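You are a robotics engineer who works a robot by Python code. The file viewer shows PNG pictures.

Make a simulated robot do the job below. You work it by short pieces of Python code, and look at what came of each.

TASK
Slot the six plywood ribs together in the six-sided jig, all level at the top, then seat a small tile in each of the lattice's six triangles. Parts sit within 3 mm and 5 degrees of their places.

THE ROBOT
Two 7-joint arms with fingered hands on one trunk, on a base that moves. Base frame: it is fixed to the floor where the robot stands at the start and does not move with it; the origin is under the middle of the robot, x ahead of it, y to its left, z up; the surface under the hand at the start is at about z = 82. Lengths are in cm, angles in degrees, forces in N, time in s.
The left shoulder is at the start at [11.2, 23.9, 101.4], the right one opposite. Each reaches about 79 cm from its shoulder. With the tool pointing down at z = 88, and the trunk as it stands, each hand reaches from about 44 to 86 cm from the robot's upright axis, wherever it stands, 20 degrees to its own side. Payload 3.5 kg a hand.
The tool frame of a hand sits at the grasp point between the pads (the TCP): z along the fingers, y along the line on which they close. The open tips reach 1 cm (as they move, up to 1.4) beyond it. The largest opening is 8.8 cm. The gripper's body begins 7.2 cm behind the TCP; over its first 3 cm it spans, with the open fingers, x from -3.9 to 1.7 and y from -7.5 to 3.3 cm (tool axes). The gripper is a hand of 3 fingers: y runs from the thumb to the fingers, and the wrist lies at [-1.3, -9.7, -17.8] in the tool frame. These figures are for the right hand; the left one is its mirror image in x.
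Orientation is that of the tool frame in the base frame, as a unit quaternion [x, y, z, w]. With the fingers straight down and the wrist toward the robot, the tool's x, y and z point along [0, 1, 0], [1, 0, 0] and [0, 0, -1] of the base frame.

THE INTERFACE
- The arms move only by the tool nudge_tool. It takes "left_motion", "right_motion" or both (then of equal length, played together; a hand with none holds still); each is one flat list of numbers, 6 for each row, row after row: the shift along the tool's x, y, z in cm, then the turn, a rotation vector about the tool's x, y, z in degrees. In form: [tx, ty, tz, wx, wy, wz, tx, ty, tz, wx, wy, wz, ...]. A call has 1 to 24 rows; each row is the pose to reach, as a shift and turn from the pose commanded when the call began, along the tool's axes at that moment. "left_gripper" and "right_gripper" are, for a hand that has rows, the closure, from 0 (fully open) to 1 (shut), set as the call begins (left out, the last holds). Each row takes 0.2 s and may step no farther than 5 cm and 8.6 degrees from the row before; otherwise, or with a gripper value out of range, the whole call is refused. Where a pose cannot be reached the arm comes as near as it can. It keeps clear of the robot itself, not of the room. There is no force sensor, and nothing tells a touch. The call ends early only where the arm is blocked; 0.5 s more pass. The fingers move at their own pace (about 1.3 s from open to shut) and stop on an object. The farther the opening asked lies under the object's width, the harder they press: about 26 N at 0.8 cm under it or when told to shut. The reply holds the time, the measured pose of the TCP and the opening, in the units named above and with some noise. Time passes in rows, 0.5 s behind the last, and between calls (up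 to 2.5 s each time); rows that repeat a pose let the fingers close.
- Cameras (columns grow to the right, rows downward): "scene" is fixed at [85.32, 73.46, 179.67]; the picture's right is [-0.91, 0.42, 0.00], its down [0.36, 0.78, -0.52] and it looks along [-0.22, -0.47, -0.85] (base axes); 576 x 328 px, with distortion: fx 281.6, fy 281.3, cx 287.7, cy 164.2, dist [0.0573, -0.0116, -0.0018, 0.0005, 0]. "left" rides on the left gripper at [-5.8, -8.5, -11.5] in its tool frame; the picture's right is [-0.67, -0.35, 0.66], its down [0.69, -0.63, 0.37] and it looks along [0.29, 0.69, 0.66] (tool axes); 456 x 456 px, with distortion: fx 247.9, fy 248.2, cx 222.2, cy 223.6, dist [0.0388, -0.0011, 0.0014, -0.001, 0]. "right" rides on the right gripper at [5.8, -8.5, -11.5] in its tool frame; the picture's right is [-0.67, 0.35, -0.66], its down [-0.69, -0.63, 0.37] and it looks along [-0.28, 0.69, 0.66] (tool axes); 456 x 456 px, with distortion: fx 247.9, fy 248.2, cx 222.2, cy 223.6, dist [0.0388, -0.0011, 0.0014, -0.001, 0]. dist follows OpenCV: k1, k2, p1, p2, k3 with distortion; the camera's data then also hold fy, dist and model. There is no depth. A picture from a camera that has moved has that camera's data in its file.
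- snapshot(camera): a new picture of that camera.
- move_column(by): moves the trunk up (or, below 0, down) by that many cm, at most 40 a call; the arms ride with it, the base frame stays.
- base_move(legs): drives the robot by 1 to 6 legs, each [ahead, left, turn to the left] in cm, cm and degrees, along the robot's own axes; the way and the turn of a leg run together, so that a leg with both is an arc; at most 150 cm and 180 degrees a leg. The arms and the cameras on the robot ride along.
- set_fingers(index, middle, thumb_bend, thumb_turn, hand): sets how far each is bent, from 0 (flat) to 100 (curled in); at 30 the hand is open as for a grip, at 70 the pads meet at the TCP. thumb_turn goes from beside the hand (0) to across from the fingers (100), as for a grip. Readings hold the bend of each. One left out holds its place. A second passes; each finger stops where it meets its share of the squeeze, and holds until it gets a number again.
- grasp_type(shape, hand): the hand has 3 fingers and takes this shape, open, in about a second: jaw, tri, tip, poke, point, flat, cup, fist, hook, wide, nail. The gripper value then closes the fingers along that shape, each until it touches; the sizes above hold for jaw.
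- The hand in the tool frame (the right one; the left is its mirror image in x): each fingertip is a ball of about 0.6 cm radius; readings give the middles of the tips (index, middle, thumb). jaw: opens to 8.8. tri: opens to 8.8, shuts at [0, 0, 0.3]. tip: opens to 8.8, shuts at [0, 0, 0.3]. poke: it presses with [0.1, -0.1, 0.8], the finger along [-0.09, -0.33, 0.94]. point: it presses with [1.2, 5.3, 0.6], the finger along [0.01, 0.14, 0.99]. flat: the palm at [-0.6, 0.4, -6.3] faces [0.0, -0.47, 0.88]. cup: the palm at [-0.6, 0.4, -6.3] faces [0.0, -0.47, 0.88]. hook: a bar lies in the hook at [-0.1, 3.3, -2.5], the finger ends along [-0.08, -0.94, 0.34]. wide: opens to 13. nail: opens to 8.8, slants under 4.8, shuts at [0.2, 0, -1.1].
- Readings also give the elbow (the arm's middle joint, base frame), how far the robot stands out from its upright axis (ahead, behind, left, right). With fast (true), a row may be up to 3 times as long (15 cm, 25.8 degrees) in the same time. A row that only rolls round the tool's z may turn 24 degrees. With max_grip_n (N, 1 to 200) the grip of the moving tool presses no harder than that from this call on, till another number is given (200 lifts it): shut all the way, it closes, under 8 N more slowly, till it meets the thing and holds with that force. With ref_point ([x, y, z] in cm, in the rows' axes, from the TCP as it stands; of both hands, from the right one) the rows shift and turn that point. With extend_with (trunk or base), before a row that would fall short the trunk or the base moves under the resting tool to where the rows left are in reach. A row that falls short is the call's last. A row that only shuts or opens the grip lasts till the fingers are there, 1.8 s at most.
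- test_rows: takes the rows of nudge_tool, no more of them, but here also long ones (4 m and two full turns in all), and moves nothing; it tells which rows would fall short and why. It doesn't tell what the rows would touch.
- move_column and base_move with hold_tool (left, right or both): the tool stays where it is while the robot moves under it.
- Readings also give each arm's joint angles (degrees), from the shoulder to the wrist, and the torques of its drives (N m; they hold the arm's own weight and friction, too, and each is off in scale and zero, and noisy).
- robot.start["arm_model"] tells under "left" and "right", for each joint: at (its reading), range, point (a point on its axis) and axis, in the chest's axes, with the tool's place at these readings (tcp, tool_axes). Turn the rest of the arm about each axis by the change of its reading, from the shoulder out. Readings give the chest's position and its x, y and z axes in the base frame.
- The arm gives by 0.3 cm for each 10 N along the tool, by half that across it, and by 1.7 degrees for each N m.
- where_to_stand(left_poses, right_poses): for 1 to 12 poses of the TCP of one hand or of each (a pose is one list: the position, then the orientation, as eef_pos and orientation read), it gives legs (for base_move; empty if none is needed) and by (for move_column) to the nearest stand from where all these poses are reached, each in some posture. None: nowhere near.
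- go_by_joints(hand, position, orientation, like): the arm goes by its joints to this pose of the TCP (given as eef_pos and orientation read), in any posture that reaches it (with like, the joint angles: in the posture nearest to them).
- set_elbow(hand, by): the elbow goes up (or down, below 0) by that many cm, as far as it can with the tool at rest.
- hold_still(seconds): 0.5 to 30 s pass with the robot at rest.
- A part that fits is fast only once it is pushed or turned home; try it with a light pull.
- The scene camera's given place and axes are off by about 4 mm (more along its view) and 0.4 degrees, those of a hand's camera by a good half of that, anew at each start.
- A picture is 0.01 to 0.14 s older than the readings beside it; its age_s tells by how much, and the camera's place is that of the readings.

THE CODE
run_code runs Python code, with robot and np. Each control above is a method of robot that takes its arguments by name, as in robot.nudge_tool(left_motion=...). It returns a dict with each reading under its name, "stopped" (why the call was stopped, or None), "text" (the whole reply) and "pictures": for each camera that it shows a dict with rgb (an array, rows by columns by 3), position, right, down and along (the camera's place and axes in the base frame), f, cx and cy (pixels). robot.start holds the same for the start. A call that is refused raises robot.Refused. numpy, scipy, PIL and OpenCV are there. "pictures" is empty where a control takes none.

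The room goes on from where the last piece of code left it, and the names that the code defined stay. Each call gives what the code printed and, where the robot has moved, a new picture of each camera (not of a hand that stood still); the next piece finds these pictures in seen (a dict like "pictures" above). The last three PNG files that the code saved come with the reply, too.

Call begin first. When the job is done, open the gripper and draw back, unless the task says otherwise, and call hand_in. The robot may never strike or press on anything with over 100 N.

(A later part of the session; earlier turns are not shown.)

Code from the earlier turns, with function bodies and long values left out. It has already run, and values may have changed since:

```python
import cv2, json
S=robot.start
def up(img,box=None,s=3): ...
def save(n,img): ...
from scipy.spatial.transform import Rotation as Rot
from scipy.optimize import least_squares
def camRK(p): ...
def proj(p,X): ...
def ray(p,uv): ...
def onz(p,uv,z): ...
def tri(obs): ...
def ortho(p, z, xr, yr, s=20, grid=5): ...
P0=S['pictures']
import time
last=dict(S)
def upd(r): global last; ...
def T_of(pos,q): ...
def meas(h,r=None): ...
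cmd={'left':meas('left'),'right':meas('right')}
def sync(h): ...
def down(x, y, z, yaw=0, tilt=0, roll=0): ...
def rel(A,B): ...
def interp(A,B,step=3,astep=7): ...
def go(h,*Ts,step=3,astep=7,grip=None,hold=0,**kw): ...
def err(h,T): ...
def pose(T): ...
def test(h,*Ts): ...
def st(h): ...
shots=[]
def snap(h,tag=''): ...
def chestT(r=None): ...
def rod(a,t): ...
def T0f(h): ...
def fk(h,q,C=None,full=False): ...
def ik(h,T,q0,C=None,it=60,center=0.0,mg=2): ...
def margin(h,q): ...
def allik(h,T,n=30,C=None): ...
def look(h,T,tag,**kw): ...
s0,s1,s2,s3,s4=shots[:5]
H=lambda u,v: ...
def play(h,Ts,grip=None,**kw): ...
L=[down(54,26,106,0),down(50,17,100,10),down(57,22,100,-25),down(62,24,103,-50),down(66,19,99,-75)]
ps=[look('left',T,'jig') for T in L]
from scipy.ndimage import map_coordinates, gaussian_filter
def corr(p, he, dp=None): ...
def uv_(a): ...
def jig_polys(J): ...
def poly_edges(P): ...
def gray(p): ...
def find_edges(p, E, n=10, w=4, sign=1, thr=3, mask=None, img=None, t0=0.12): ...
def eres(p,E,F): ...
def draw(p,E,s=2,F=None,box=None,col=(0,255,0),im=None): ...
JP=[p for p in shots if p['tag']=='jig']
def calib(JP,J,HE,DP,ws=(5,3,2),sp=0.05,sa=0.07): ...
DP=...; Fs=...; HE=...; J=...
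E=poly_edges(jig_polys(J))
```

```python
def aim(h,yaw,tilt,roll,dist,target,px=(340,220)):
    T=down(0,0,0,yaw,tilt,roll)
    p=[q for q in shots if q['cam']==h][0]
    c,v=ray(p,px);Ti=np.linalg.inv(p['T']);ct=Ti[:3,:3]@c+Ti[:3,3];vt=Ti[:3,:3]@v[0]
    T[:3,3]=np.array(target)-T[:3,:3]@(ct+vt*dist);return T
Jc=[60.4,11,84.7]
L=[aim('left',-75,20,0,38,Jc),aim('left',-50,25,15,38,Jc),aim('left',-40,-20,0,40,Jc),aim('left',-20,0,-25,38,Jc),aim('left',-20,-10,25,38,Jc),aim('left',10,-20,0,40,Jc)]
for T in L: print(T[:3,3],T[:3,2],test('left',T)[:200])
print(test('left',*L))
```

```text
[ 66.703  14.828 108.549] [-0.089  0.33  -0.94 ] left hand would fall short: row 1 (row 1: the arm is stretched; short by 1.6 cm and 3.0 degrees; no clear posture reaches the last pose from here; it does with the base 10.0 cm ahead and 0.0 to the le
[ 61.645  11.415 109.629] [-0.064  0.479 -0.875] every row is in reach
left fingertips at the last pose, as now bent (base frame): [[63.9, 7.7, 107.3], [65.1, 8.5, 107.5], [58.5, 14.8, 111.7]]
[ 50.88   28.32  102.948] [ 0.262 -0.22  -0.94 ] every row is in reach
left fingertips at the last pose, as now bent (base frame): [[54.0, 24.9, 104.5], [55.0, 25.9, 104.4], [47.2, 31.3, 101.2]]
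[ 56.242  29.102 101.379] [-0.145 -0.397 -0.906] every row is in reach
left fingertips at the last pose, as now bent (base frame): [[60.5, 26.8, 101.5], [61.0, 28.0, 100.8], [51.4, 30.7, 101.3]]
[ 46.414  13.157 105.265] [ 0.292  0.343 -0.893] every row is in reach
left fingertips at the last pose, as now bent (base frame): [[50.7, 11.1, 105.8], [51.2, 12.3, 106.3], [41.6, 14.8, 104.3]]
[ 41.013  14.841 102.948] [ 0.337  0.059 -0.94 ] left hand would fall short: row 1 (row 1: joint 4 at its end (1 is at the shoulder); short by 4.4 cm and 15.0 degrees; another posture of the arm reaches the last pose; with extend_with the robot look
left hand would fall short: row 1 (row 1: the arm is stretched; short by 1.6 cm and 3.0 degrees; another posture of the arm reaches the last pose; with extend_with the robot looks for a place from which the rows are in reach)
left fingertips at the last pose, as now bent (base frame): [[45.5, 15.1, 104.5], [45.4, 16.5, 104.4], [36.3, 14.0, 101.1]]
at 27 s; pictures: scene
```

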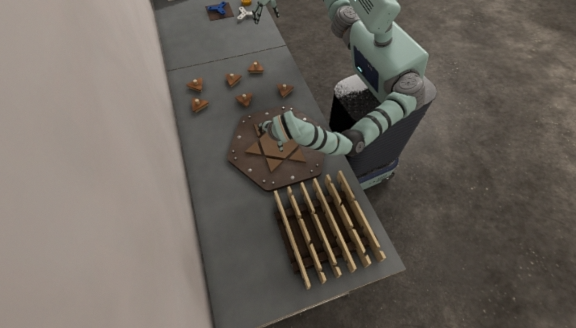

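```python
L=L[1:5]
t=test('left',*L);print(t)
assert 'every row' in t
ps=[look('left',T,'jig') for T in L]
save('a.png',np.vstack([np.hstack([p['rgb'] for p in ps[:2]]),np.hstack([p['rgb'] for p in ps[2:]])]))
JP=[p for p in shots if p['tag']=='jig']
J,HE,DP,Fs=calib(JP,J,HE,np.zeros((len(JP),6)),ws=(4,2.5,2))
```

```text
every row is in reach
left fingertips at the last pose, as now bent (base frame): [[50.7, 11.1, 105.8], [51.2, 12.3, 106.3], [41.6, 14.8, 104.3]]
left t 29.4 pos [ 61.49  11.39 109.48] yaw -50.25 z [-0.058  0.482 -0.874] err [-0.155 -0.025 -0.149  0.165 -0.177 -0.361] w 8.77 q [120.4, 38.7, -47.6, 60.1, 134.6, -145.3, 45.5]
left t 32.6 pos [ 50.74  28.2  102.88] yaw -40.06 z [ 0.263 -0.219 -0.94 ] err [-0.14  -0.12  -0.068  0.078 -0.044 -0.028] w 8.77 q [47.2, 67.1, 19.8, 118.1, 121.1, -102.2, 35.5]
left t 34.5 pos [ 56.14  29.05 101.43] yaw -20.16 z [-0.143 -0.393 -0.908] err [-0.102 -0.052  0.051  0.25  -0.177 -0.162] w 8.77 q [64.5, 73.5, -5.6, 94.8, 131.1, -105.5, 55.1]
left t 37.8 pos [ 46.14  13.07 105.24] yaw -20.20 z [ 0.298  0.344 -0.89 ] err [-0.274 -0.087 -0.025  0.114 -0.284 -0.167] w 8.77 q [118.1, 65.0, -54.2, 134.6, 125.0, -138.2, 115.3]
J [60.386 10.983 84.702 -5.612  7.789  1.162] 
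HE {'left': array([ 0.03 ,  0.022,  0.274, -0.061,  0.131,  0.18 ]), 'right': array([ 0.054,  0.145, -0.32 , -0.062, -0.09 ,  0.052])} 
sd [0.048 0.043 0.072 0.12  0.023 0.007 0.082 0.062 0.097 0.095 0.066 0.086 0.115 0.094 0.126 0.125 0.118 0.116]
right 161 0.11 [-0.023 -0.021 -0.021 -0.026  0.038  0.001]
left 131 0.13 [-0.026  0.009 -0.018  0.008  0.027 -0.028]
left 216 0.21 [ 0.015  0.009 -0.015 -0.006  0.001  0.02 ]
left 196 0.18 [-0.042 -0.05  -0.037 -0.033  0.048 -0.044]
left 218 0.26 [-0.03  -0.008 -0.008 -0.02   0.026 -0.044]
left 199 0.26 [ 0.051  0.002  0.049 -0.051 -0.045  0.009]
left 231 0.14 [ 0.021  0.025 -0.001  0.018 -0.034  0.033]
right 230 0.12 [ 0.012  0.019  0.029  0.03  -0.033 -0.004]
left 219 0.10 [-0.027  0.007 -0.005  0.01   0.035  0.022]
left 235 0.10 [ 0.014  0.025 -0.015  0.044  0.019  0.062]
left 233 0.21 [ 0.008  0.009  0.018  0.001 -0.031 -0.015]
left 240 0.18 [ 0.029 -0.026  0.023  0.001 -0.019  0.015]
at 38 s; pictures: scene, left, a.png
```

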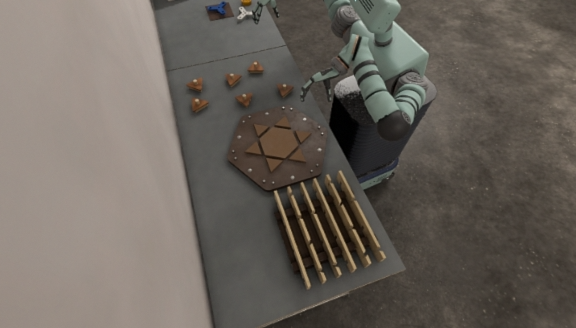

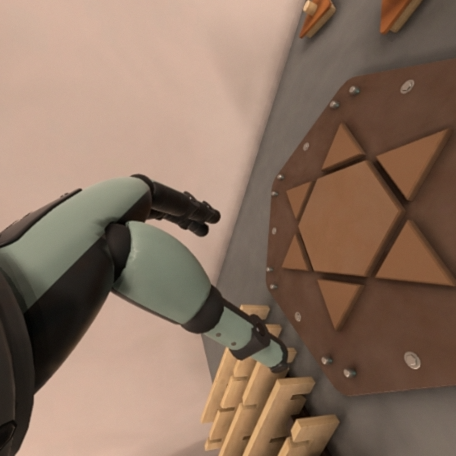

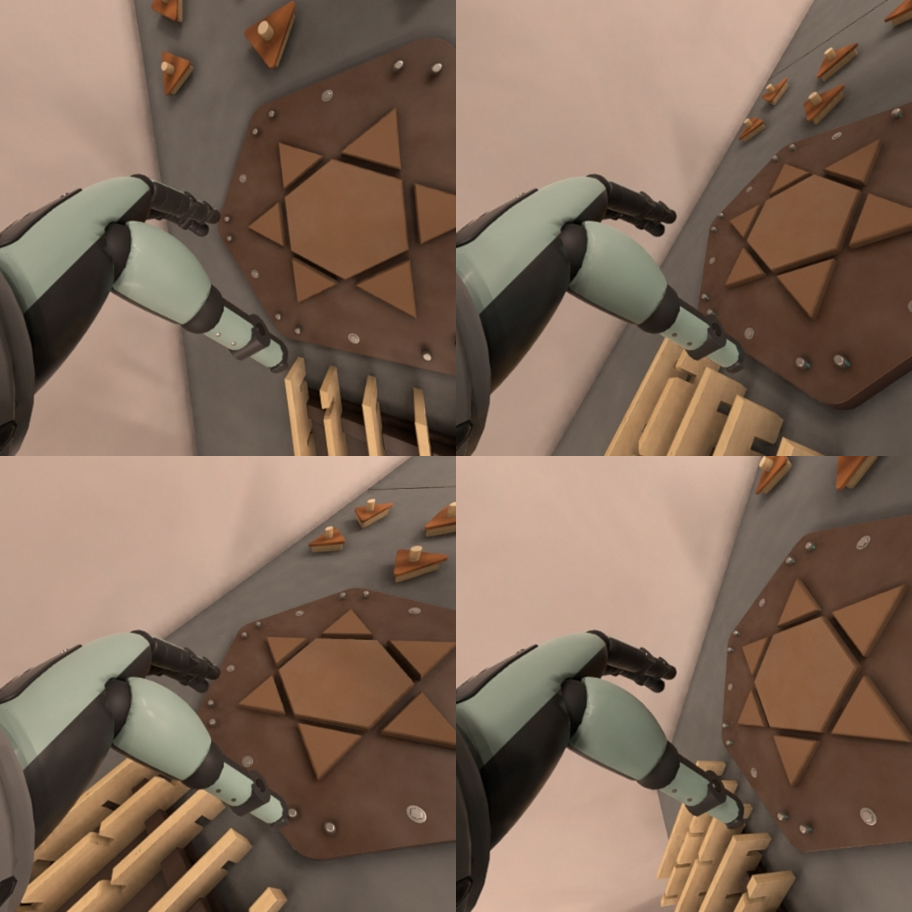

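```python
def C(p): return corr(p,HE[p['cam']])
Jc=J[:3].copy();Ja=J[3]
# screws: centroid of the bright disc in a top-down map
def blob(p,X,z,r=1.3):
    q=C(p);u=proj(q,np.array([X[0],X[1],z]))
    if not(15<u[0]<440 and 15<u[1]<440):return None
    im=ortho(q,z,(X[0]-r,X[0]+r),(X[1]-r,X[1]+r),20,0).astype(float)[...,2]
    m=im>(np.percentile(im,20)+np.percentile(im,90))/2
    from scipy.ndimage import binary_fill_holes
    m=binary_fill_holes(m)
    if not 450<m.sum()<950: return None
    rr,cc=np.nonzero(m);return proj(q,np.array([X[0]+r-rr.mean()/20,X[1]+r-cc.mean()/20,z]))
for k in range(6):
    X=Jc+uv_(Ja+30+60*k)*16.7
    ob=[(C(p),blob(p,X,83.8)) for p in JP];ob=[o for o in ob if o[1] is not None]
    Y,e=tri(ob);ob=[o for o,ee in zip(ob,e) if np.abs(ee).max()<1.5];Y,e=tri(ob)
    d=Y-Jc;print(len(ob),Y,np.hypot(*d[:2]),np.degrees(np.arctan2(d[1],d[0]))-30-60*k,np.abs(e).mean())
save('a.png',up(JP[9]['rgb'],(270,290,456,420),6))
save('b.png',up(JP[5]['rgb'],(250,270,456,456),5))
```

```text
11 [75.864 17.991 83.821] 16.99081705746934 -5.638570756494776 0.23636363636363636
10 [62.051 27.875 83.781] 16.974533768594526 -5.6305632520510756 0.385
4 [46.581 20.876 83.835] 16.9839972097969 -5.626243796820916 0.43750000000000006
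Traceback (most recent call last):
  File "code16", line 17, in <module>
    Y,e=tri(ob);ob=[o for o,ee in zip(ob,e) if np.abs(ee).max()<1.5];Y,e=tri(ob)
                                                                         ~~~^^^^
  File "code2", line 31, in tri
    X=np.linalg.solve(A,b)
numpy.linalg.LinAlgError: Singular matrix
at 38 s; pictures: none, as the robot has not moved
```

```python
save('a.png',up(JP[8]['rgb'],(280,280,456,420),6))
JP=[p for p in shots if p['tag']=='jig']
save('b.png',np.hstack([up(JP[9]['rgb'],(320,320,420,420),6),up(JP[5]['rgb'],(260,350,360,450),6)]))
# rib model: frame x along rib, y across, z up, origin at middle of top face
def ribT(x,y,z,yaw,pitch=0,roll=0):
    # yaw = direction of the rib's y (across) in the base frame, as for the tool
    T=np.eye(4);T[:3,:3]=Rot.from_euler('ZYX',[yaw-90,pitch,roll],degrees=True).as_matrix();T[:3,3]=[x,y,z];return T
def tf(T,X): return np.asarray(X)@T[:3,:3].T+T[:3,3]
RD=dict(L=33.2,H=5.0,t=0.9)
def box_edges(L,H,t):
    a,b=L/2,t/2;E=[]
    for z in(0,-H):
        c=[(-a,-b,z),(a,-b,z),(a,b,z),(-a,b,z)];E+=[(c[i],c[(i+1)%4]) for i in range(4)]
    for x in(-a,a):
        for y in(-b,b):E.append(((x,y,0),(x,y,-H)))
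    return np.array(E,float)
RK=[ribT(72.3-5.0*i,49.1+0.52*i,89.1,-6) for i in range(6)]
im=draw(C(s0),np.concatenate([tf(T,box_edges(**RD)) for T in RK]),4,None,(180,100,456,400))
save('c.png',im)
```

```text
at 38 s; pictures: a.png, b.png, c.png
```

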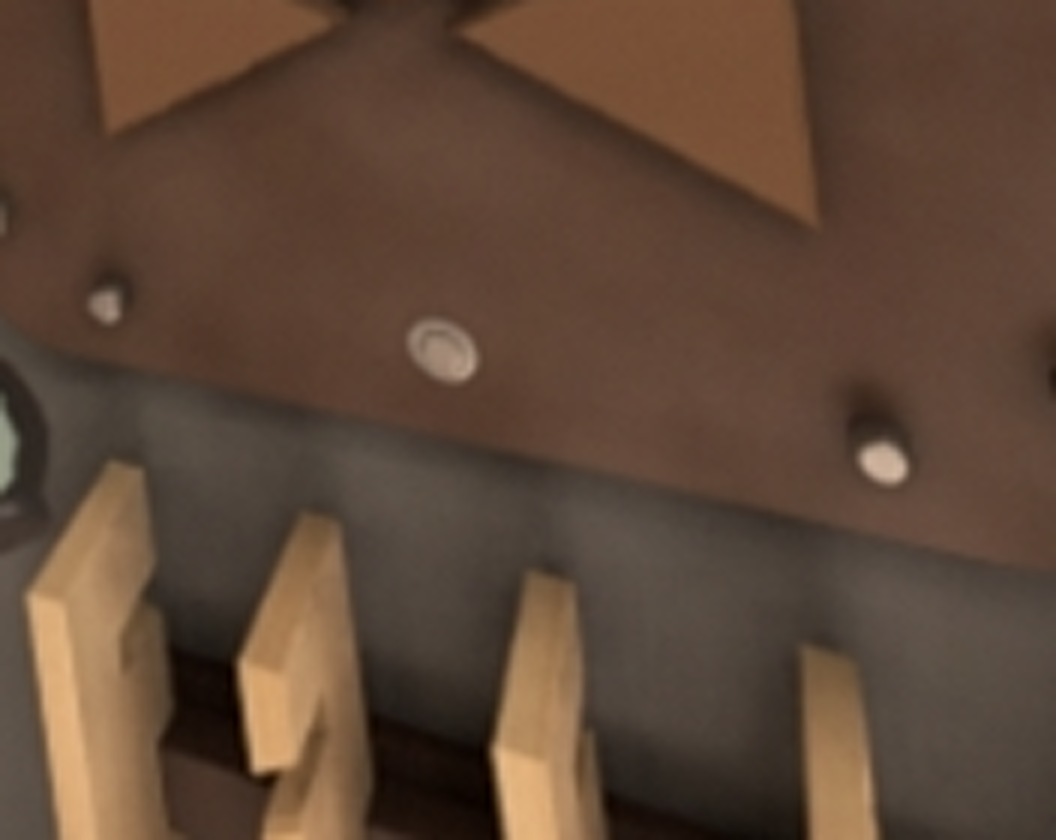

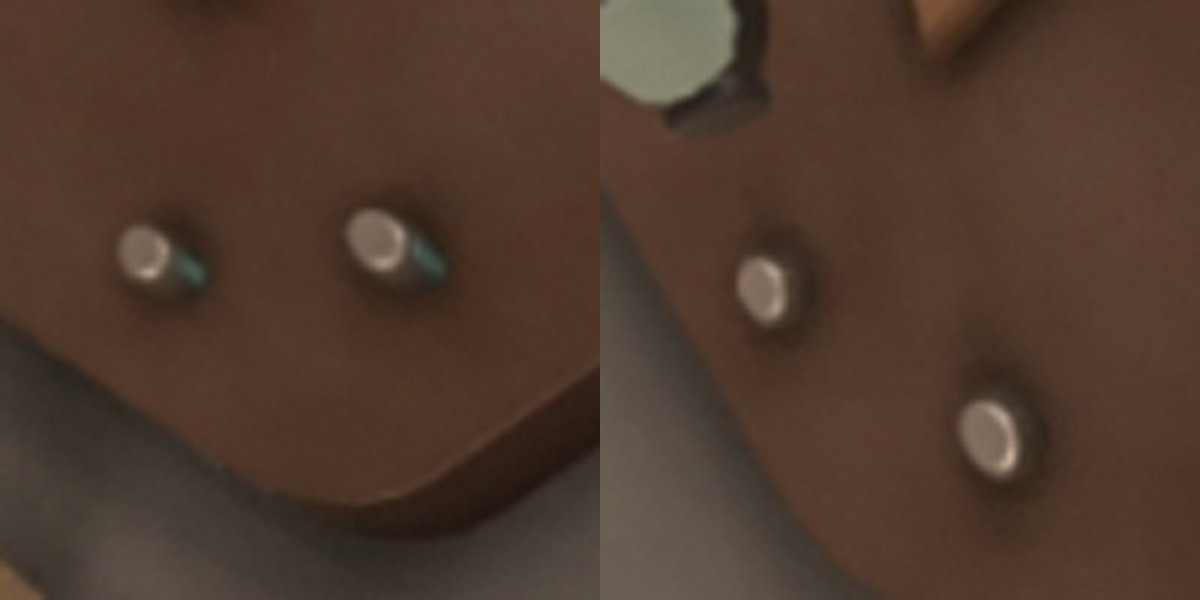

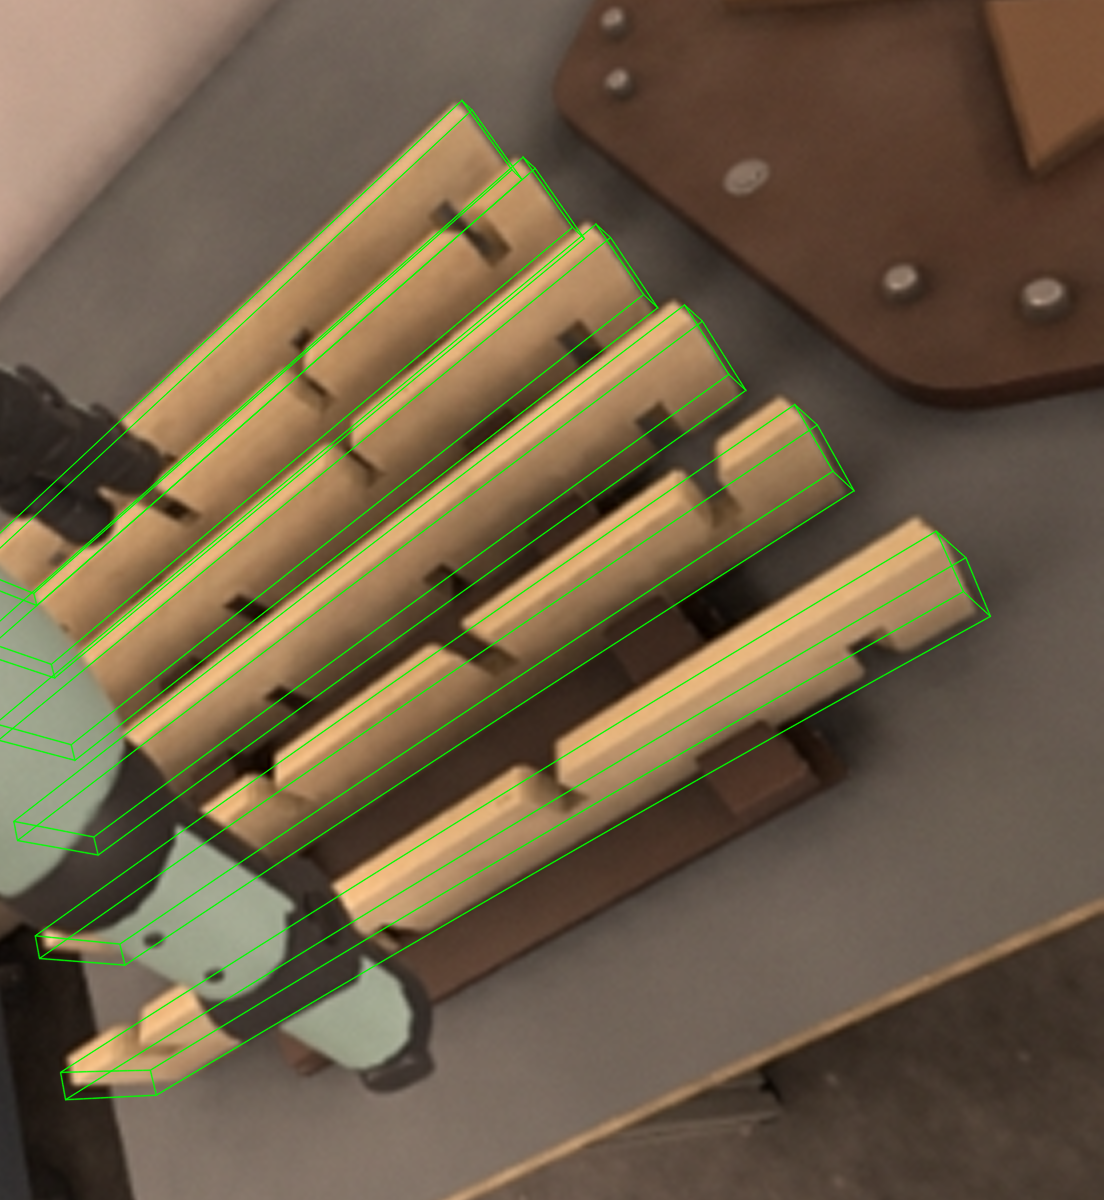

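```python
LP=[p for p in shots if p['cam']=='left']
stack=np.array([p['rgb'] for p in LP]).astype(float)
def handmask(poly):
    m=np.zeros((456,456),np.uint8)
    for pl in poly: cv2.fillPoly(m,[np.array(pl,np.int32)],1)
    return m>0
MOPEN=handmask([[(0,222),(70,186),(140,170),(200,190),(226,212),(210,242),(180,232),(215,285),(270,318),(294,355),(280,378),(235,360),(180,332),(110,296),(40,395),(35,456),(0,456)]])
RD=dict(L=33.0,H=5.0,t=0.9,d=2.5,w=1.0)
NX=[-13.5,-4.5,4.5,13.5]
# notch: (up?, slant) ; slant +1 = '/' in the top-down map with rib y up the map
KIND=[[(0,0)]*4,[(1,1),(1,-1),(1,1),(1,-1)],[(1,1),(0,-1),(1,1),(0,-1)],[(0,0)]*4,[(1,-1),(1,1),(1,-1),(1,1)],[(1,1),(0,-1),(1,1),(0,-1)]]
def rib_edges(kind,L,H,t,d,w,notch=True):
    a,b=L/2,t/2;E=[]
    for z,u in((0,1),(-H,0)):
        xs=[-a]+[v for x,k in zip(NX,kind) if k[0]==u for v in(x-1.2,x+1.2)]+[a]
        for y in(-b,b):
            for x0,x1 in zip(xs[::2],xs[1::2]):
                n=int(np.ceil((x1-x0)/3.5));q=np.linspace(x0,x1,n+1)
                E+=[((q[i],y,z),(q[i+1],y,z)) for i in range(n)]
        for x in(-a,a):E.append(((x,-b,z),(x,b,z)))
    for x in(-a,a):
        for y in(-b,b):E.append(((x,y,0),(x,y,-H)))
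    if notch:
      for x,(u,s) in zip(NX,kind):
        if s==0: continue
        for y in(-b,b):
            xc=x+s*y*np.tan(np.pi/6);hw=w/2/np.cos(np.pi/6)
            z0,z1=(-0.6,-d) if u else (-H+0.6,-H+d)
            E+=[((xc-hw,y,z0),(xc-hw,y,z1)),((xc+hw,y,z0),(xc+hw,y,z1)),((xc-hw,y,z1),(xc+hw,y,z1))]
    return np.array(E,float)
def hidden(c,X,Ts,D,eps=0.04):
    hid=np.zeros(len(X),bool)
    lo=np.array([-D['L']/2,-D['t']/2,-D['H']])+eps;hi=np.array([D['L']/2,D['t']/2,0])-eps
    for T in Ts:
        Ti=np.linalg.inv(T);o=tf(Ti,c);v=tf(Ti,X)-o;v[np.abs(v)<1e-9]=1e-9
        t1=(lo-o)/v;t2=(hi-o)/v;tn=np.minimum(t1,t2).max(1);tx=np.maximum(t1,t2).min(1)
        hid|=(tn<tx)&(tn<1)&(tx>0)
    return hid
def rib_find(q,T,kind,D,Ts,w,mask,thr=6,notch=True,n=5):
    E=tf(T,rib_edges(kind,**D,notch=notch));F=find_edges(q,E,n=n,w=w,sign=0,thr=thr,mask=mask,t0=0.18)
    if len(F)==0:return F
    i=F[:,0].astype(int);X=E[i,0]+(E[i,1]-E[i,0])*F[:,1:2]
    return F[~hidden(q['position'],X,Ts,D)]
def rob(e,s=0.35): e=e/s; return np.sign(e)*np.sqrt(np.log1p(e*e))
def visdraw(q,items,D,s=3,box=None,Fs=None,im=None,occ=None):
    if im is None: im=np.ascontiguousarray(up(q['rgb'],None,s))
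    Ts=[T for T,k in items]+(occ or [])
    for T,k in items:
        E=tf(T,rib_edges(k,**D));X=(E[:,None,0]+(E[:,None,1]-E[:,None,0])*np.linspace(0,1,9)[None,:,None]).reshape(-1,3)
        X=X[~hidden(q['position'],X,Ts,D)]
        for u in proj(q,X):
            if u[0]>-50 and np.abs(u).max()<2000: cv2.circle(im,tuple(np.round(((u+0.5)*s-0.5)*16).astype(int)),14,(0,0,255),-1,cv2.LINE_AA,4)
    return im if box is None else im[box[1]*s:box[3]*s,box[0]*s:box[2]*s]
cor=onz(C(s0),[H(*u) for u in [(588,252),(617,280),(654,311),(697,350),(750,398),(819,459)]],89.1)
print(cor)
RX=np.array([[*(c+uv_(84)*16.5-uv_(-6)*0.45),-6,0,0] for c in cor])
RP=[p for p in shots if p['cam']=='left' and (p['tag']=='rack')]+[JP[i] for i in (1,2,3,4,8,9,10,11)]
def fit_rack(RP,RX,D,ws,notch=True,free=('L','H','t')):
    for w in ws:
        Ts=[ribT(*x) for x in RX];Q=[C(p) for p in RP]
        for p,q in zip(RP,Q): q['g']=gray(p)
        Fs=[[rib_find(q,Ts[i],KIND[i],D,Ts,w,MOPEN,notch=notch) for i in range(6)] for q in Q]
        def f(x):
            DD={**D,**dict(zip(free,x[36:]))};r=[]
            for i in range(6):
                E=tf(ribT(*x[6*i:6*i+6]),rib_edges(KIND[i],**DD,notch=notch))
                r+=[rob(eres(q,E,F[i])) for q,F in zip(Q,Fs) if len(F[i])]
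            return np.concatenate(r)
        o=least_squares(f,np.r_[RX.ravel(),[D[k] for k in free]],max_nfev=15)
        RX=o.x[:36].reshape(6,6);D={**D,**dict(zip(free,o.x[36:]))}
    print(RX,D,np.mean(o.fun**2));return RX,D
t=time.time()
RX,RD=fit_rack(RP,RX,RD,(3,2.5,2),notch=False);print(time.time()-t)
its=[(ribT(*x),k) for x,k in zip(RX,KIND)]
save('a.png',visdraw(C(s1),its,RD,4,(200,30,456,340)))
save('b.png',visdraw(C(s4),its,RD,4,(190,130,456,440)))
```

```text
[[71.042 32.792 89.1  ]
 [66.181 33.339 89.1  ]
 [61.277 33.682 89.1  ]
 [56.368 34.17  89.1  ]
 [51.459 34.671 89.1  ]
 [46.49  35.148 89.1  ]]
[[72.679 49.011 88.819 -5.465  0.149  0.619]
 [67.75  49.517 88.768 -5.56  -0.032  0.218]
 [62.733 49.983 88.835 -5.591  0.12   0.78 ]
 [57.759 50.446 88.886 -5.631  0.217  0.52 ]
 [52.922 51.062 88.651 -5.629  0.112  0.212]
 [47.912 51.571 88.617 -5.619  0.195  0.217]] {'L': np.float64(33.09501129474532), 'H': np.float64(5.975597081464301), 't': np.float64(0.9396491637263886), 'd': 2.5, 'w': 1.0} 0.7839592208231275
28.16092824935913
at 38 s; pictures: a.png, b.png
```

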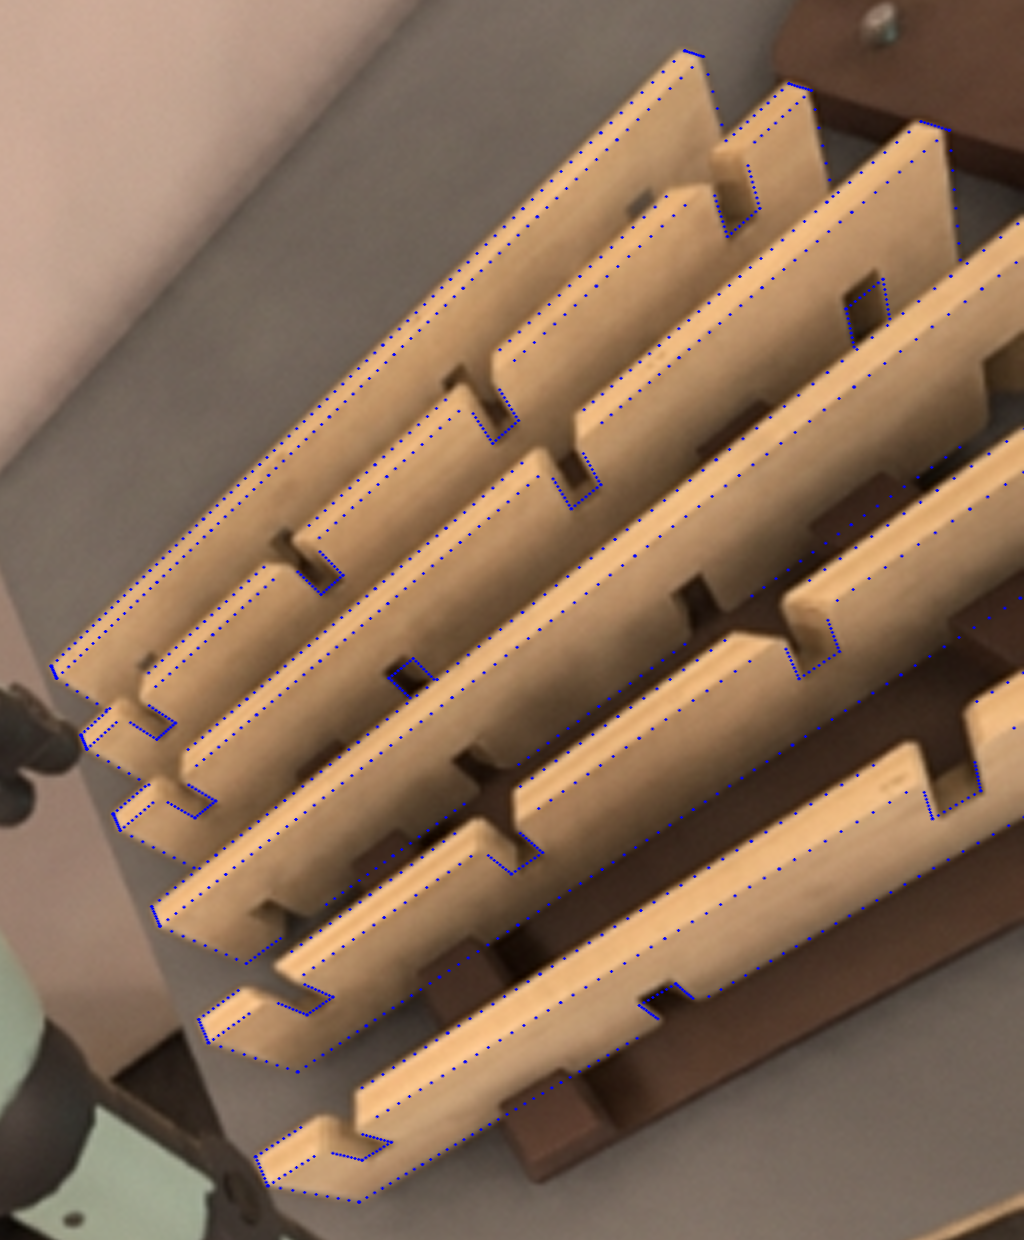

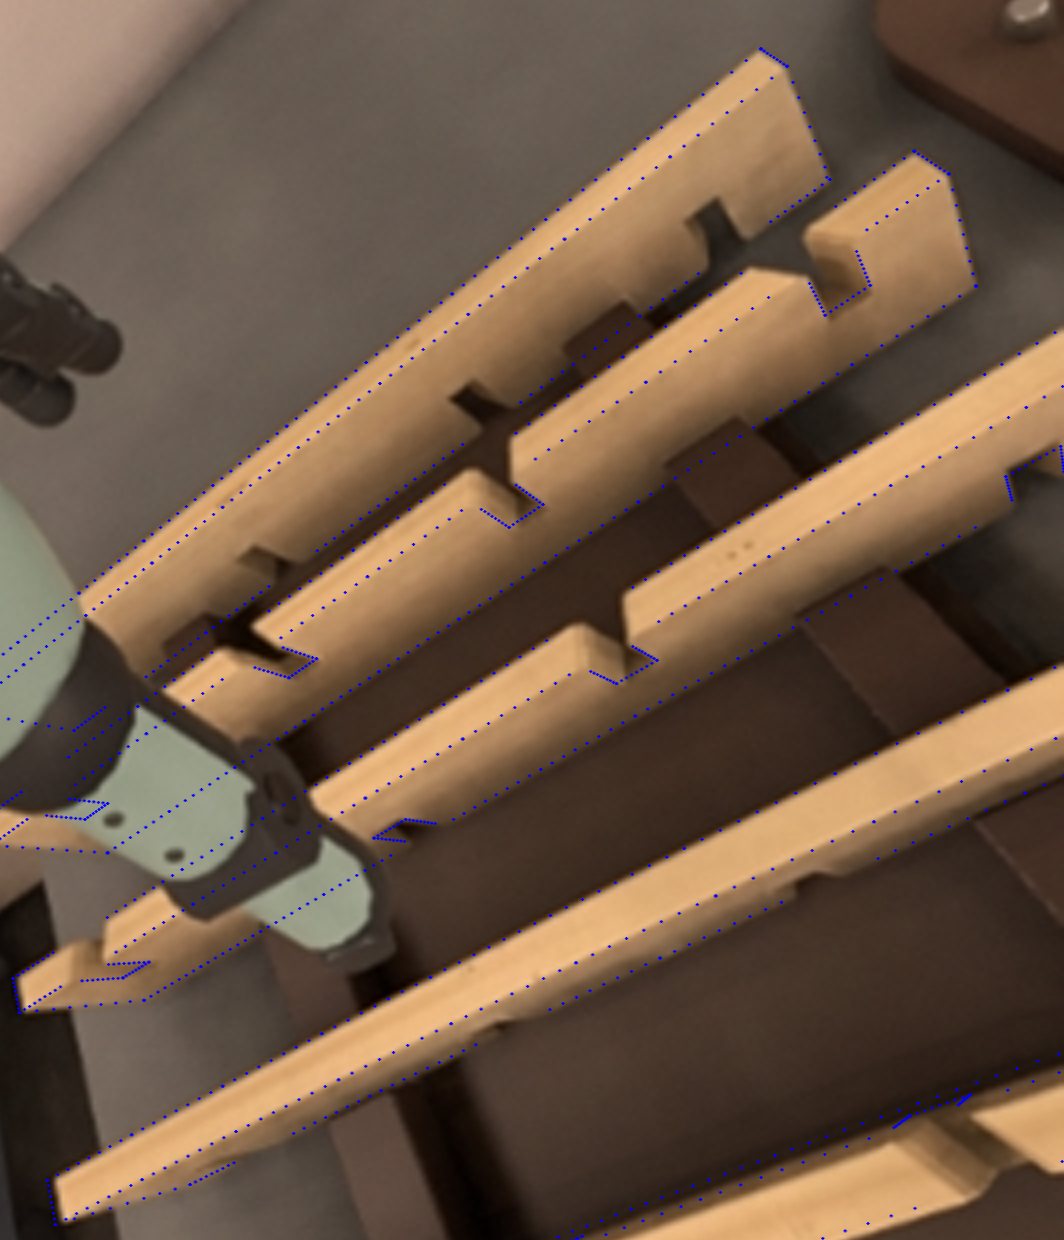

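```python
RD={**RD,'d':3.0,'w':1.0}
RX[:,2]=88.8;RX[:,4:]=0
RX,RD=fit_rack(RP,RX,RD,(2.5,2,1.5),notch=True,free=('L','H','t','d','w'))
its=[(ribT(*x),k) for x,k in zip(RX,KIND)]
pa=[(0,1),(0,-1),(0,1),(0,-1)];pb=[(0,-1),(0,1),(0,-1),(0,1)]
Ts=[T for T,k in its]
for i in(0,3):
    for nm,k in(('/\\/\\',pa),('\\/\\/',pb)):
        n0=len(rib_edges([(0,0)]*4,**RD));cs=[]
        for p in RP:
            q=C(p);F=rib_find(q,Ts[i],k,RD,Ts,3,MOPEN);F=F[F[:,0]>=n0]
            if len(F): cs+=list(np.abs(eres(q,tf(Ts[i],rib_edges(k,**RD)),F)))
        print(i,nm,len(cs),np.median(cs))
save('a.png',ortho(C(s2),RX[3,2]-3,(50,80),(40,70),35,0))
save('b.png',up(s4['rgb'],(230,130,456,300),5))
```

```text
[[72.691 49.015 88.801 -5.485  0.111  0.522]
 [67.812 49.519 88.705 -5.541 -0.033 -0.094]
 [62.747 50.    88.823 -5.568  0.162  0.976]
 [57.755 50.435 88.896 -5.626  0.262  0.398]
 [52.904 51.03  88.697 -5.622  0.168  0.094]
 [47.907 51.553 88.635 -5.628  0.148  0.155]] {'L': np.float64(33.10276014612007), 'H': np.float64(5.964195068996764), 't': np.float64(0.9314984666653481), 'd': np.float64(2.8709963142666495), 'w': np.float64(0.9023120398936323)} 0.7802445200846533
0 /\/\ 229 1.4497337607756198
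0 \/\/ 301 0.8029061959707202
3 /\/\ 324 0.8450193470953549
3 \/\/ 264 1.1278203820789914
at 38 s; pictures: a.png, b.png
```

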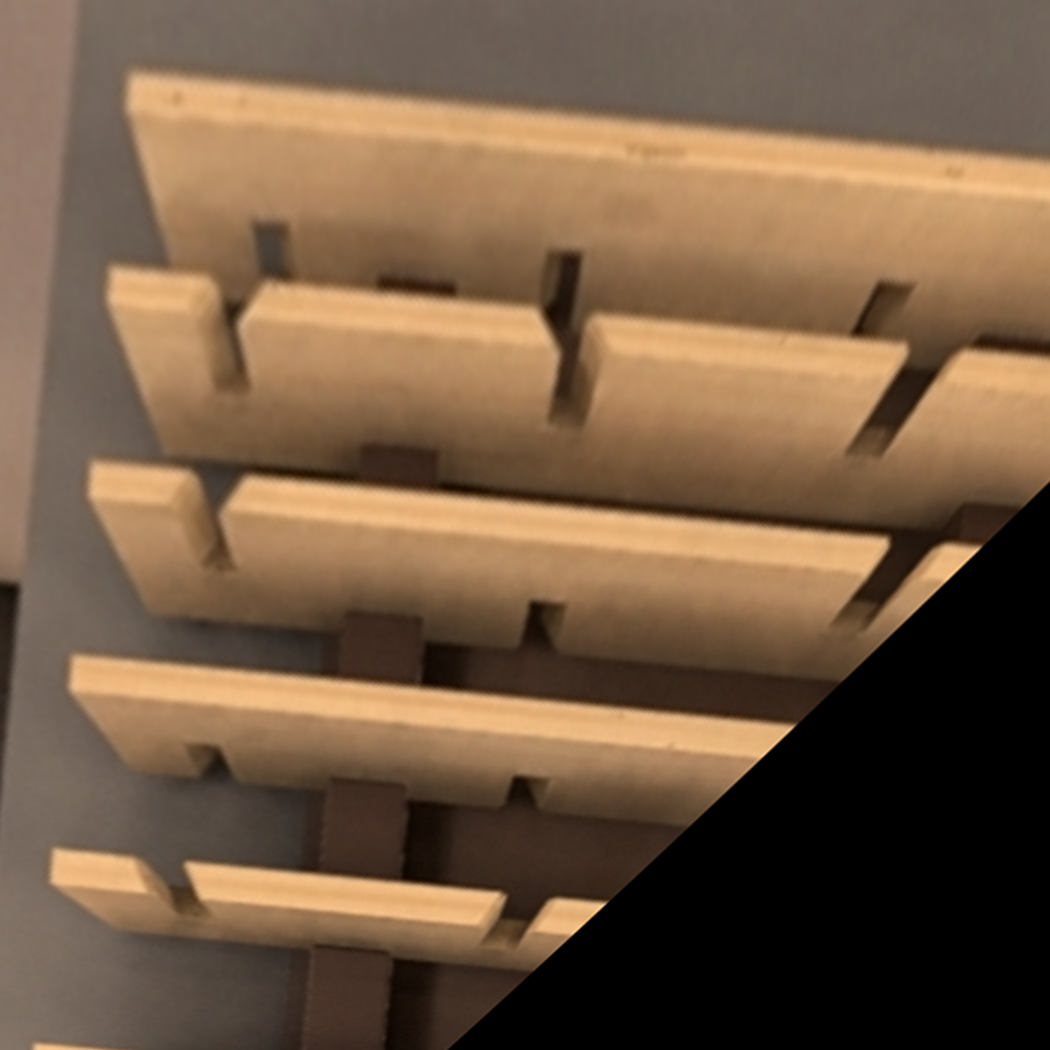

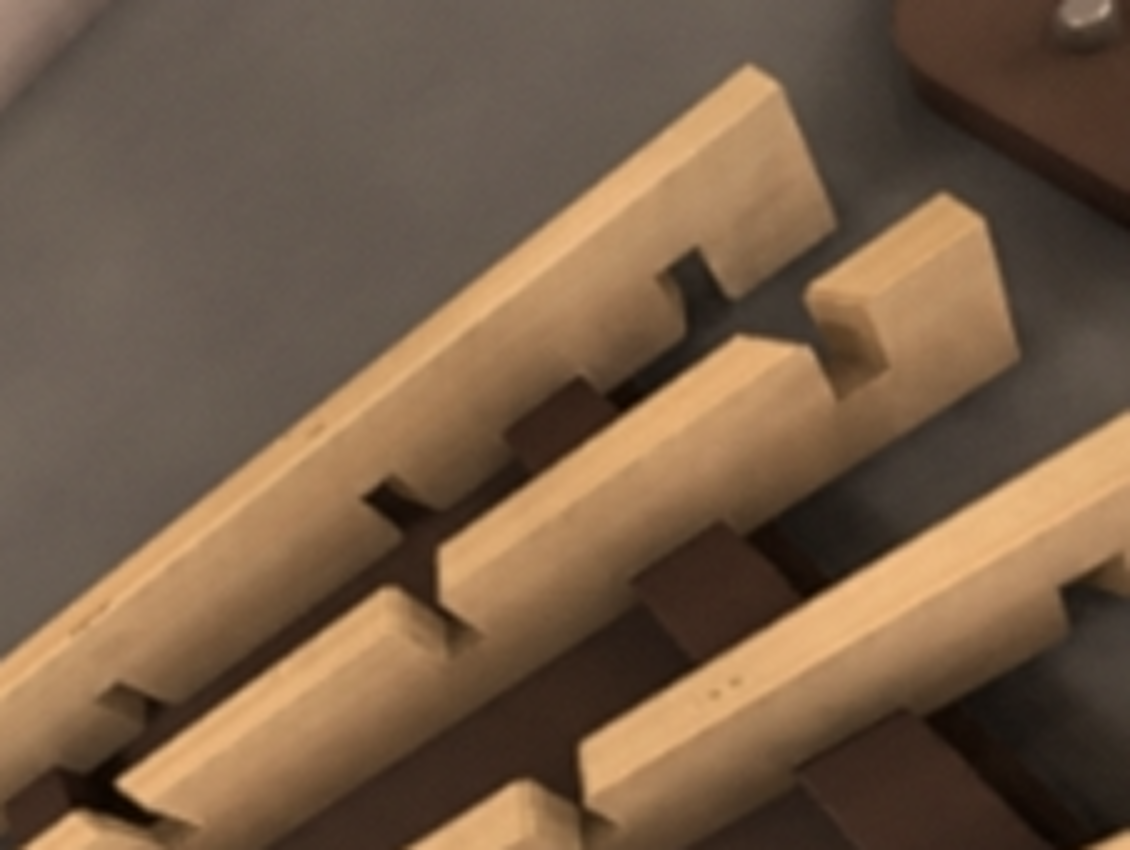

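```python
KIND[0]=pb;KIND[3]=pa
RD=dict(L=33.06,H=6.0,t=0.92,d=3.0,w=0.98)
JA=-5.62;AP=7.794;ZF=83.8
def slot(yaw,far):
    c=Jc+uv_(yaw)*AP*(1 if far else -1);return ribT(c[0],c[1],ZF+6,yaw)
TG={4:slot(JA,1),1:slot(JA,0),5:slot(JA+60,0),2:slot(JA-120,0),0:slot(JA-60,1),3:slot(JA-60,0)}
for k,T in TG.items(): print(k,T[:3,3])
x=RX[4]
L=[down(52,30,103,-5.6),down(x[0],x[1],97,-5.6),down(x[0],x[1],87,-5.6),down(x[0],x[1],98,-5.6),down(68.1,10.2,98,-5.6),down(68.1,10.2,88,-5.6)]
print(test('left',*L))
go('left',L[0],L[1],grip=0.65,hold=3);st('left');print(last['left_fingertips'])
a=snap('left','pre')
its=[(ribT(*x),k) for x,k in zip(RX,KIND)]
save('a.png',visdraw(C(a),its,RD,2))
```

```text
4 [68.142 10.219 89.8  ]
1 [52.629 11.746 89.8  ]
5 [55.846  4.647 89.8  ]
2 [64.925 17.318 89.8  ]
0 [63.603  3.884 89.8  ]
3 [57.168 18.082 89.8  ]
every row is in reach
left fingertips at the last pose, as now bent (base frame): [[72.8, 9.1, 87.9], [73.0, 10.5, 87.8], [63.0, 10.6, 88.0]]
left t 42.1 pos [52.89 50.95 97.12] yaw -5.68 z [ 0.003  0.006 -1.   ] err [-0.014 -0.08   0.12   0.316 -0.178 -0.076] w 3.04 q [22.9, 92.6, 20.7, 90.0, 118.4, -92.7, 29.2]
[[-0.55, 2.12, 0.35], [0.91, 2.18, 0.3], [0.03, -2.19, 0.21]]
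at 42 s; pictures: scene, left, a.png
```

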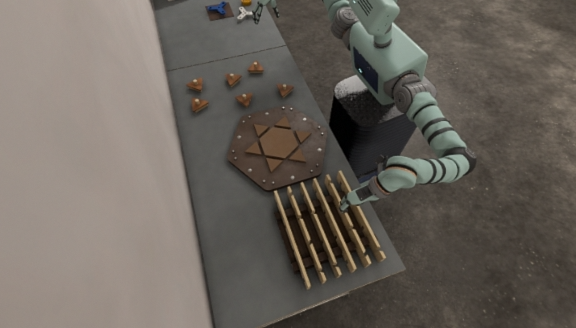

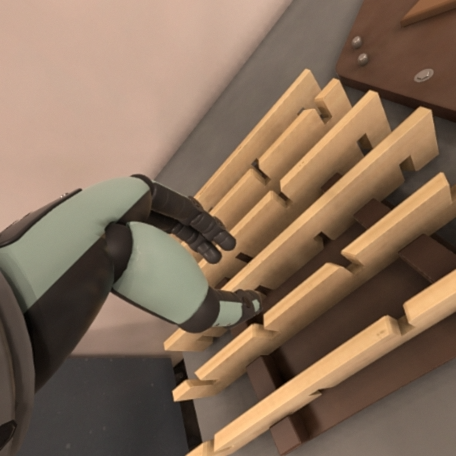

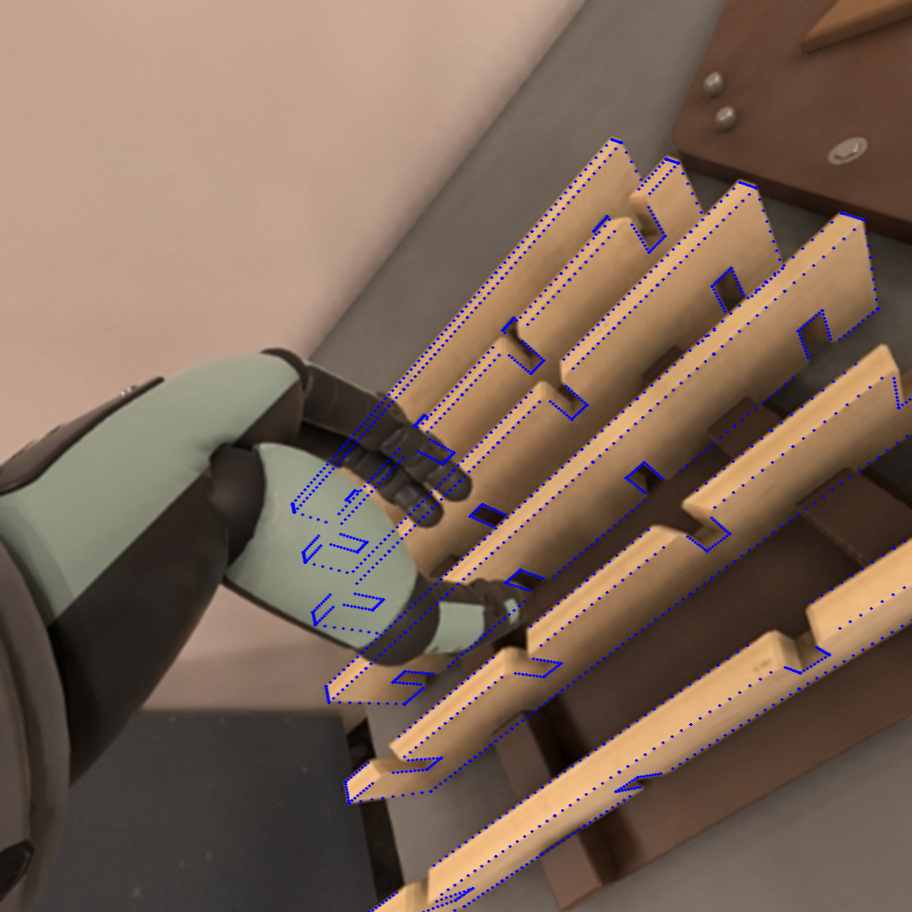

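```python
Tr=down(52,-5,104,80,-35)
print(Tr)
for o in allik('right',Tr,20)[:5]: print('   ',np.round(o[0]),round(o[1]),np.round(o[2]),np.round(o[3]))
print(test('right',down(48,-20,106,30,-10),Tr))
def campose(h,T):
    p=[q for q in shots if q['cam']==h][-1];D=T@np.linalg.inv(p['T']);q=dict(p)
    q['position']=tf(D,p['position'])
    for k in('right','down','along'):q[k]=D[:3,:3]@p[k]
    return q
q=campose('right',Tr);print(q['position'],proj(q,np.array([[53,25,101],[53,25,110.]])))
```

```text
[[ -0.985   0.142   0.1    52.   ]
 [  0.174   0.807   0.565  -5.   ]
 [  0.      0.574  -0.819 104.   ]
 [  0.      0.      0.      1.   ]]
    [ 133.   78. -105.  109.   -4.   34.   94.] 35 [ 30. -44. 117.] [ 50. -23. 113.]
    [113.  78. -79. 109. -30.  35. 116.] 35 [ 32. -45. 112.] [ 50. -23. 113.]
    [ 86.  69. -41. 108. -68.  51. 138.] 34 [ 34. -45. 103.] [ 50. -23. 113.]
    [ 147.   74. -124.  109. -145.  -36.  -86.] 19 [ 29. -42. 120.] [ 50. -23. 113.]
    [-36. 145.  60.  99.  11.  41.  81.] 2 [ 28. -41. 118.] [ 50. -23. 113.]
right hand would fall short: row 2 (row 2: joint 7 at its end (1 is at the shoulder); short by 12.0 cm and 43.0 degrees; another posture of the arm reaches the last pose; with extend_with the robot looks for a place from which the rows are in reach)
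right fingertips at the last pose, as now bent (base frame): [[52.4, -0.9, 106.8], [53.8, -1.0, 106.8], [51.5, -9.0, 101.2]]
[ 43.986 -17.373 108.368] [[173.914 180.843]
 [212.353 143.595]]
at 42 s; pictures: scene
```

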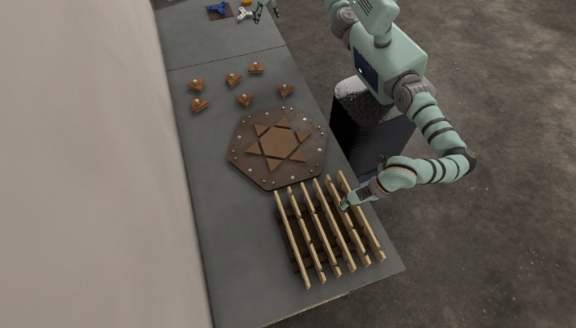

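```python
def gj(h,T,like=None):
    p=pose(T);kw={} if like is None else {'like':[float(v) for v in like]}
    r=upd(robot.go_by_joints(hand=h,position=p[:3],orientation=p[3:],**kw))
    cmd[h]=T.copy()
    if r['stopped']: print('STOPPED',r['stopped']);sync(h)
    st(h);return r
Tr=down(54,-8,106,80,-35)
q,e,_=ik('right',Tr,[86,69,-41,108,112,-51,-42]);print(q,e)
gj('right',Tr,q)
go('left',down(53,45,101,-5.6),down(53,20,102,-5.6),hold=2);st('left')
a=snap('right','obs')
go('left',cmd['left'],grip=0.9,hold=4);st('left');print(last['left_fingertips'])
b=snap('right','obs');c=snap('left','closed')
u=proj(C(a),np.array([[53,20,106.]]))[0].astype(int);print(u)
bx=(max(0,u[0]-70),max(0,u[1]-70),u[0]+70,u[1]+70)
save('a.png',np.hstack([up(a['rgb'],bx,5),up(b['rgb'],bx,5)]))
```

```text
[ 87.556  70.543 -40.677 101.266 147.644 -56.901 -20.245] 0.0008515253593821583
right t 46.5 pos [ 54.    -8.   105.97] yaw 80.09 z [ 0.103  0.567 -0.817] err [ 0.     0.    -0.03   0.142 -0.213 -0.045] w 8.8 q [86.4, 70.8, -39.9, 102.3, 147.1, -56.3, -20.3]
left t 50.1 pos [ 52.88  19.91 102.04] yaw -5.68 z [ 0.003  0.006 -1.   ] err [-0.12  -0.09   0.04   0.316 -0.178 -0.076] w 3.04 q [93.5, 74.6, -38.4, 118.7, 117.0, -117.0, 96.7]
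left t 52.1 pos [ 52.88  19.91 102.05] yaw -5.68 z [ 0.003  0.006 -1.   ] err [-0.12  -0.09   0.05   0.316 -0.178 -0.076] w 0.85 q [93.5, 74.6, -38.4, 118.7, 117.0, -117.0, 96.7]
[[-0.49, 0.96, 0.35], [0.88, 1.0, 0.28], [-0.06, -1.08, 0.18]]
[177 163]
at 52 s; pictures: scene, right, left, a.png
```

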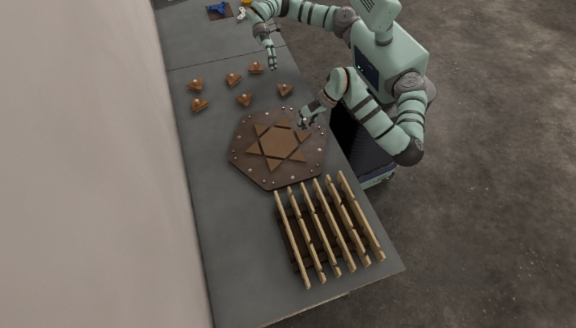

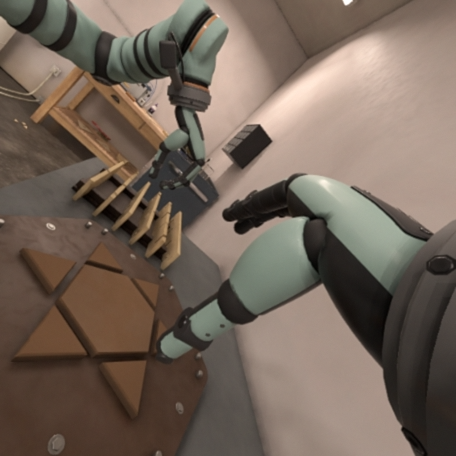

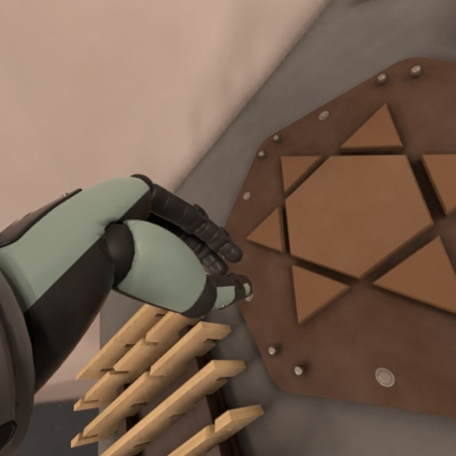

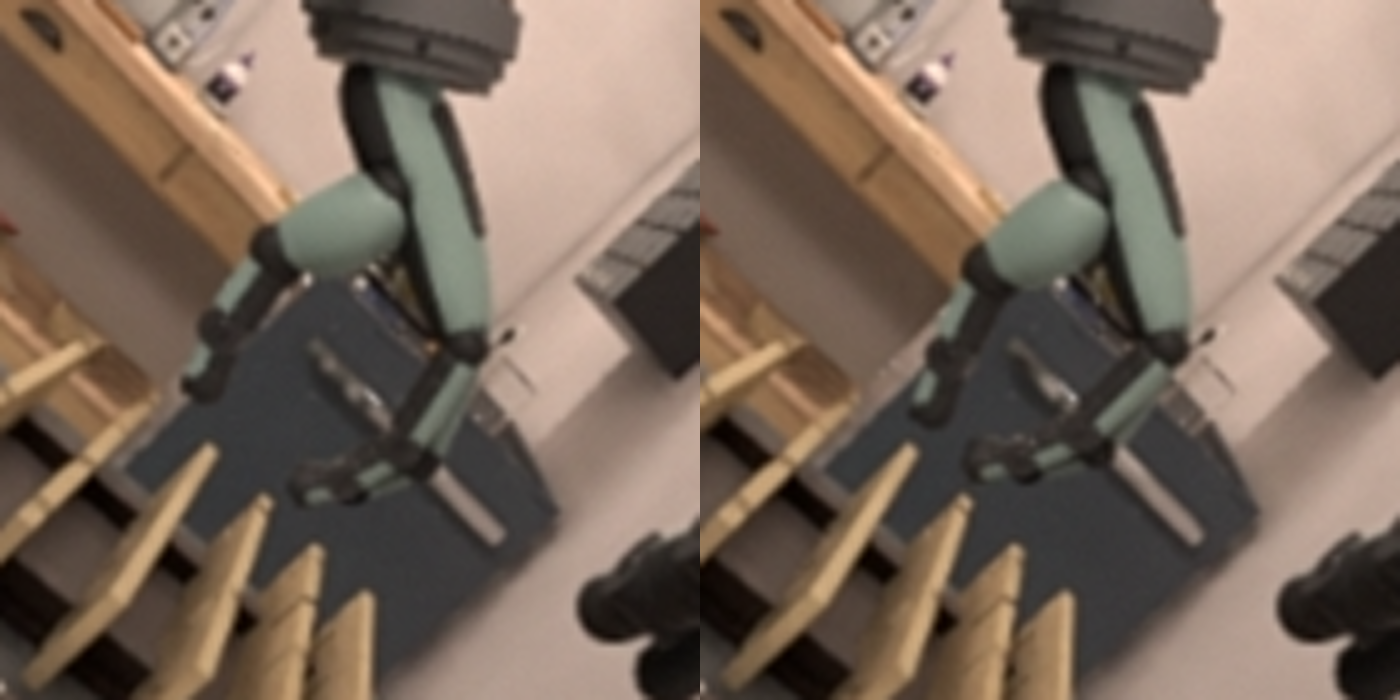

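```python
def planeview(q,O,ex,ey,xr,yr,s=40,grid=1):
    xs=xr[0]+np.arange(int((xr[1]-xr[0])*s))/s;ys=yr[0]+np.arange(int((yr[1]-yr[0])*s))/s
    X=np.array(O)+xs[None,:,None]*np.array(ex)+ys[:,None,None]*np.array(ey)
    uv=proj(q,X).astype(np.float32);im=np.ascontiguousarray(cv2.remap(q['rgb'],uv[...,0],uv[...,1],cv2.INTER_CUBIC))
    if grid:
        for x in np.arange(np.ceil(xr[0]/grid)*grid,xr[1],grid):
            cv2.putText(im,'%g'%x,(int((x-xr[0])*s),12),0,0.4,(255,255,0),1)
            for y in np.arange(np.ceil(yr[0]/grid)*grid,yr[1],grid): cv2.circle(im,(int(round((x-xr[0])*s)),int(round((y-yr[0])*s))),1,(0,255,255),-1)
        for y in np.arange(np.ceil(yr[0]/grid)*grid,yr[1],grid): cv2.putText(im,'%g'%y,(0,int((y-yr[0])*s)),0,0.4,(255,255,0),1)
    return im
M=meas('left')
save('a.png',np.hstack([planeview(C(p),M[:3,3],M[:3,1],M[:3,2],(-8,7),(-12,3),45) for p in(a,b)]))
q=C(c);im=np.ascontiguousarray(up(c['rgb'],None,6))
for f in last['left_fingertips']:
    X=tf(M,f);u=proj(q,X[None])[0];rr=0.6/((X-q['position'])@q['along'])*q['f']
    cv2.circle(im,tuple(np.round((u+.5)*6-.5).astype(int)),int(rr*6),(0,255,0),1,cv2.LINE_AA)
save('b.png',im[200*6:340*6,150*6:300*6])
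```

```text
at 52 s; pictures: a.png, b.png
```

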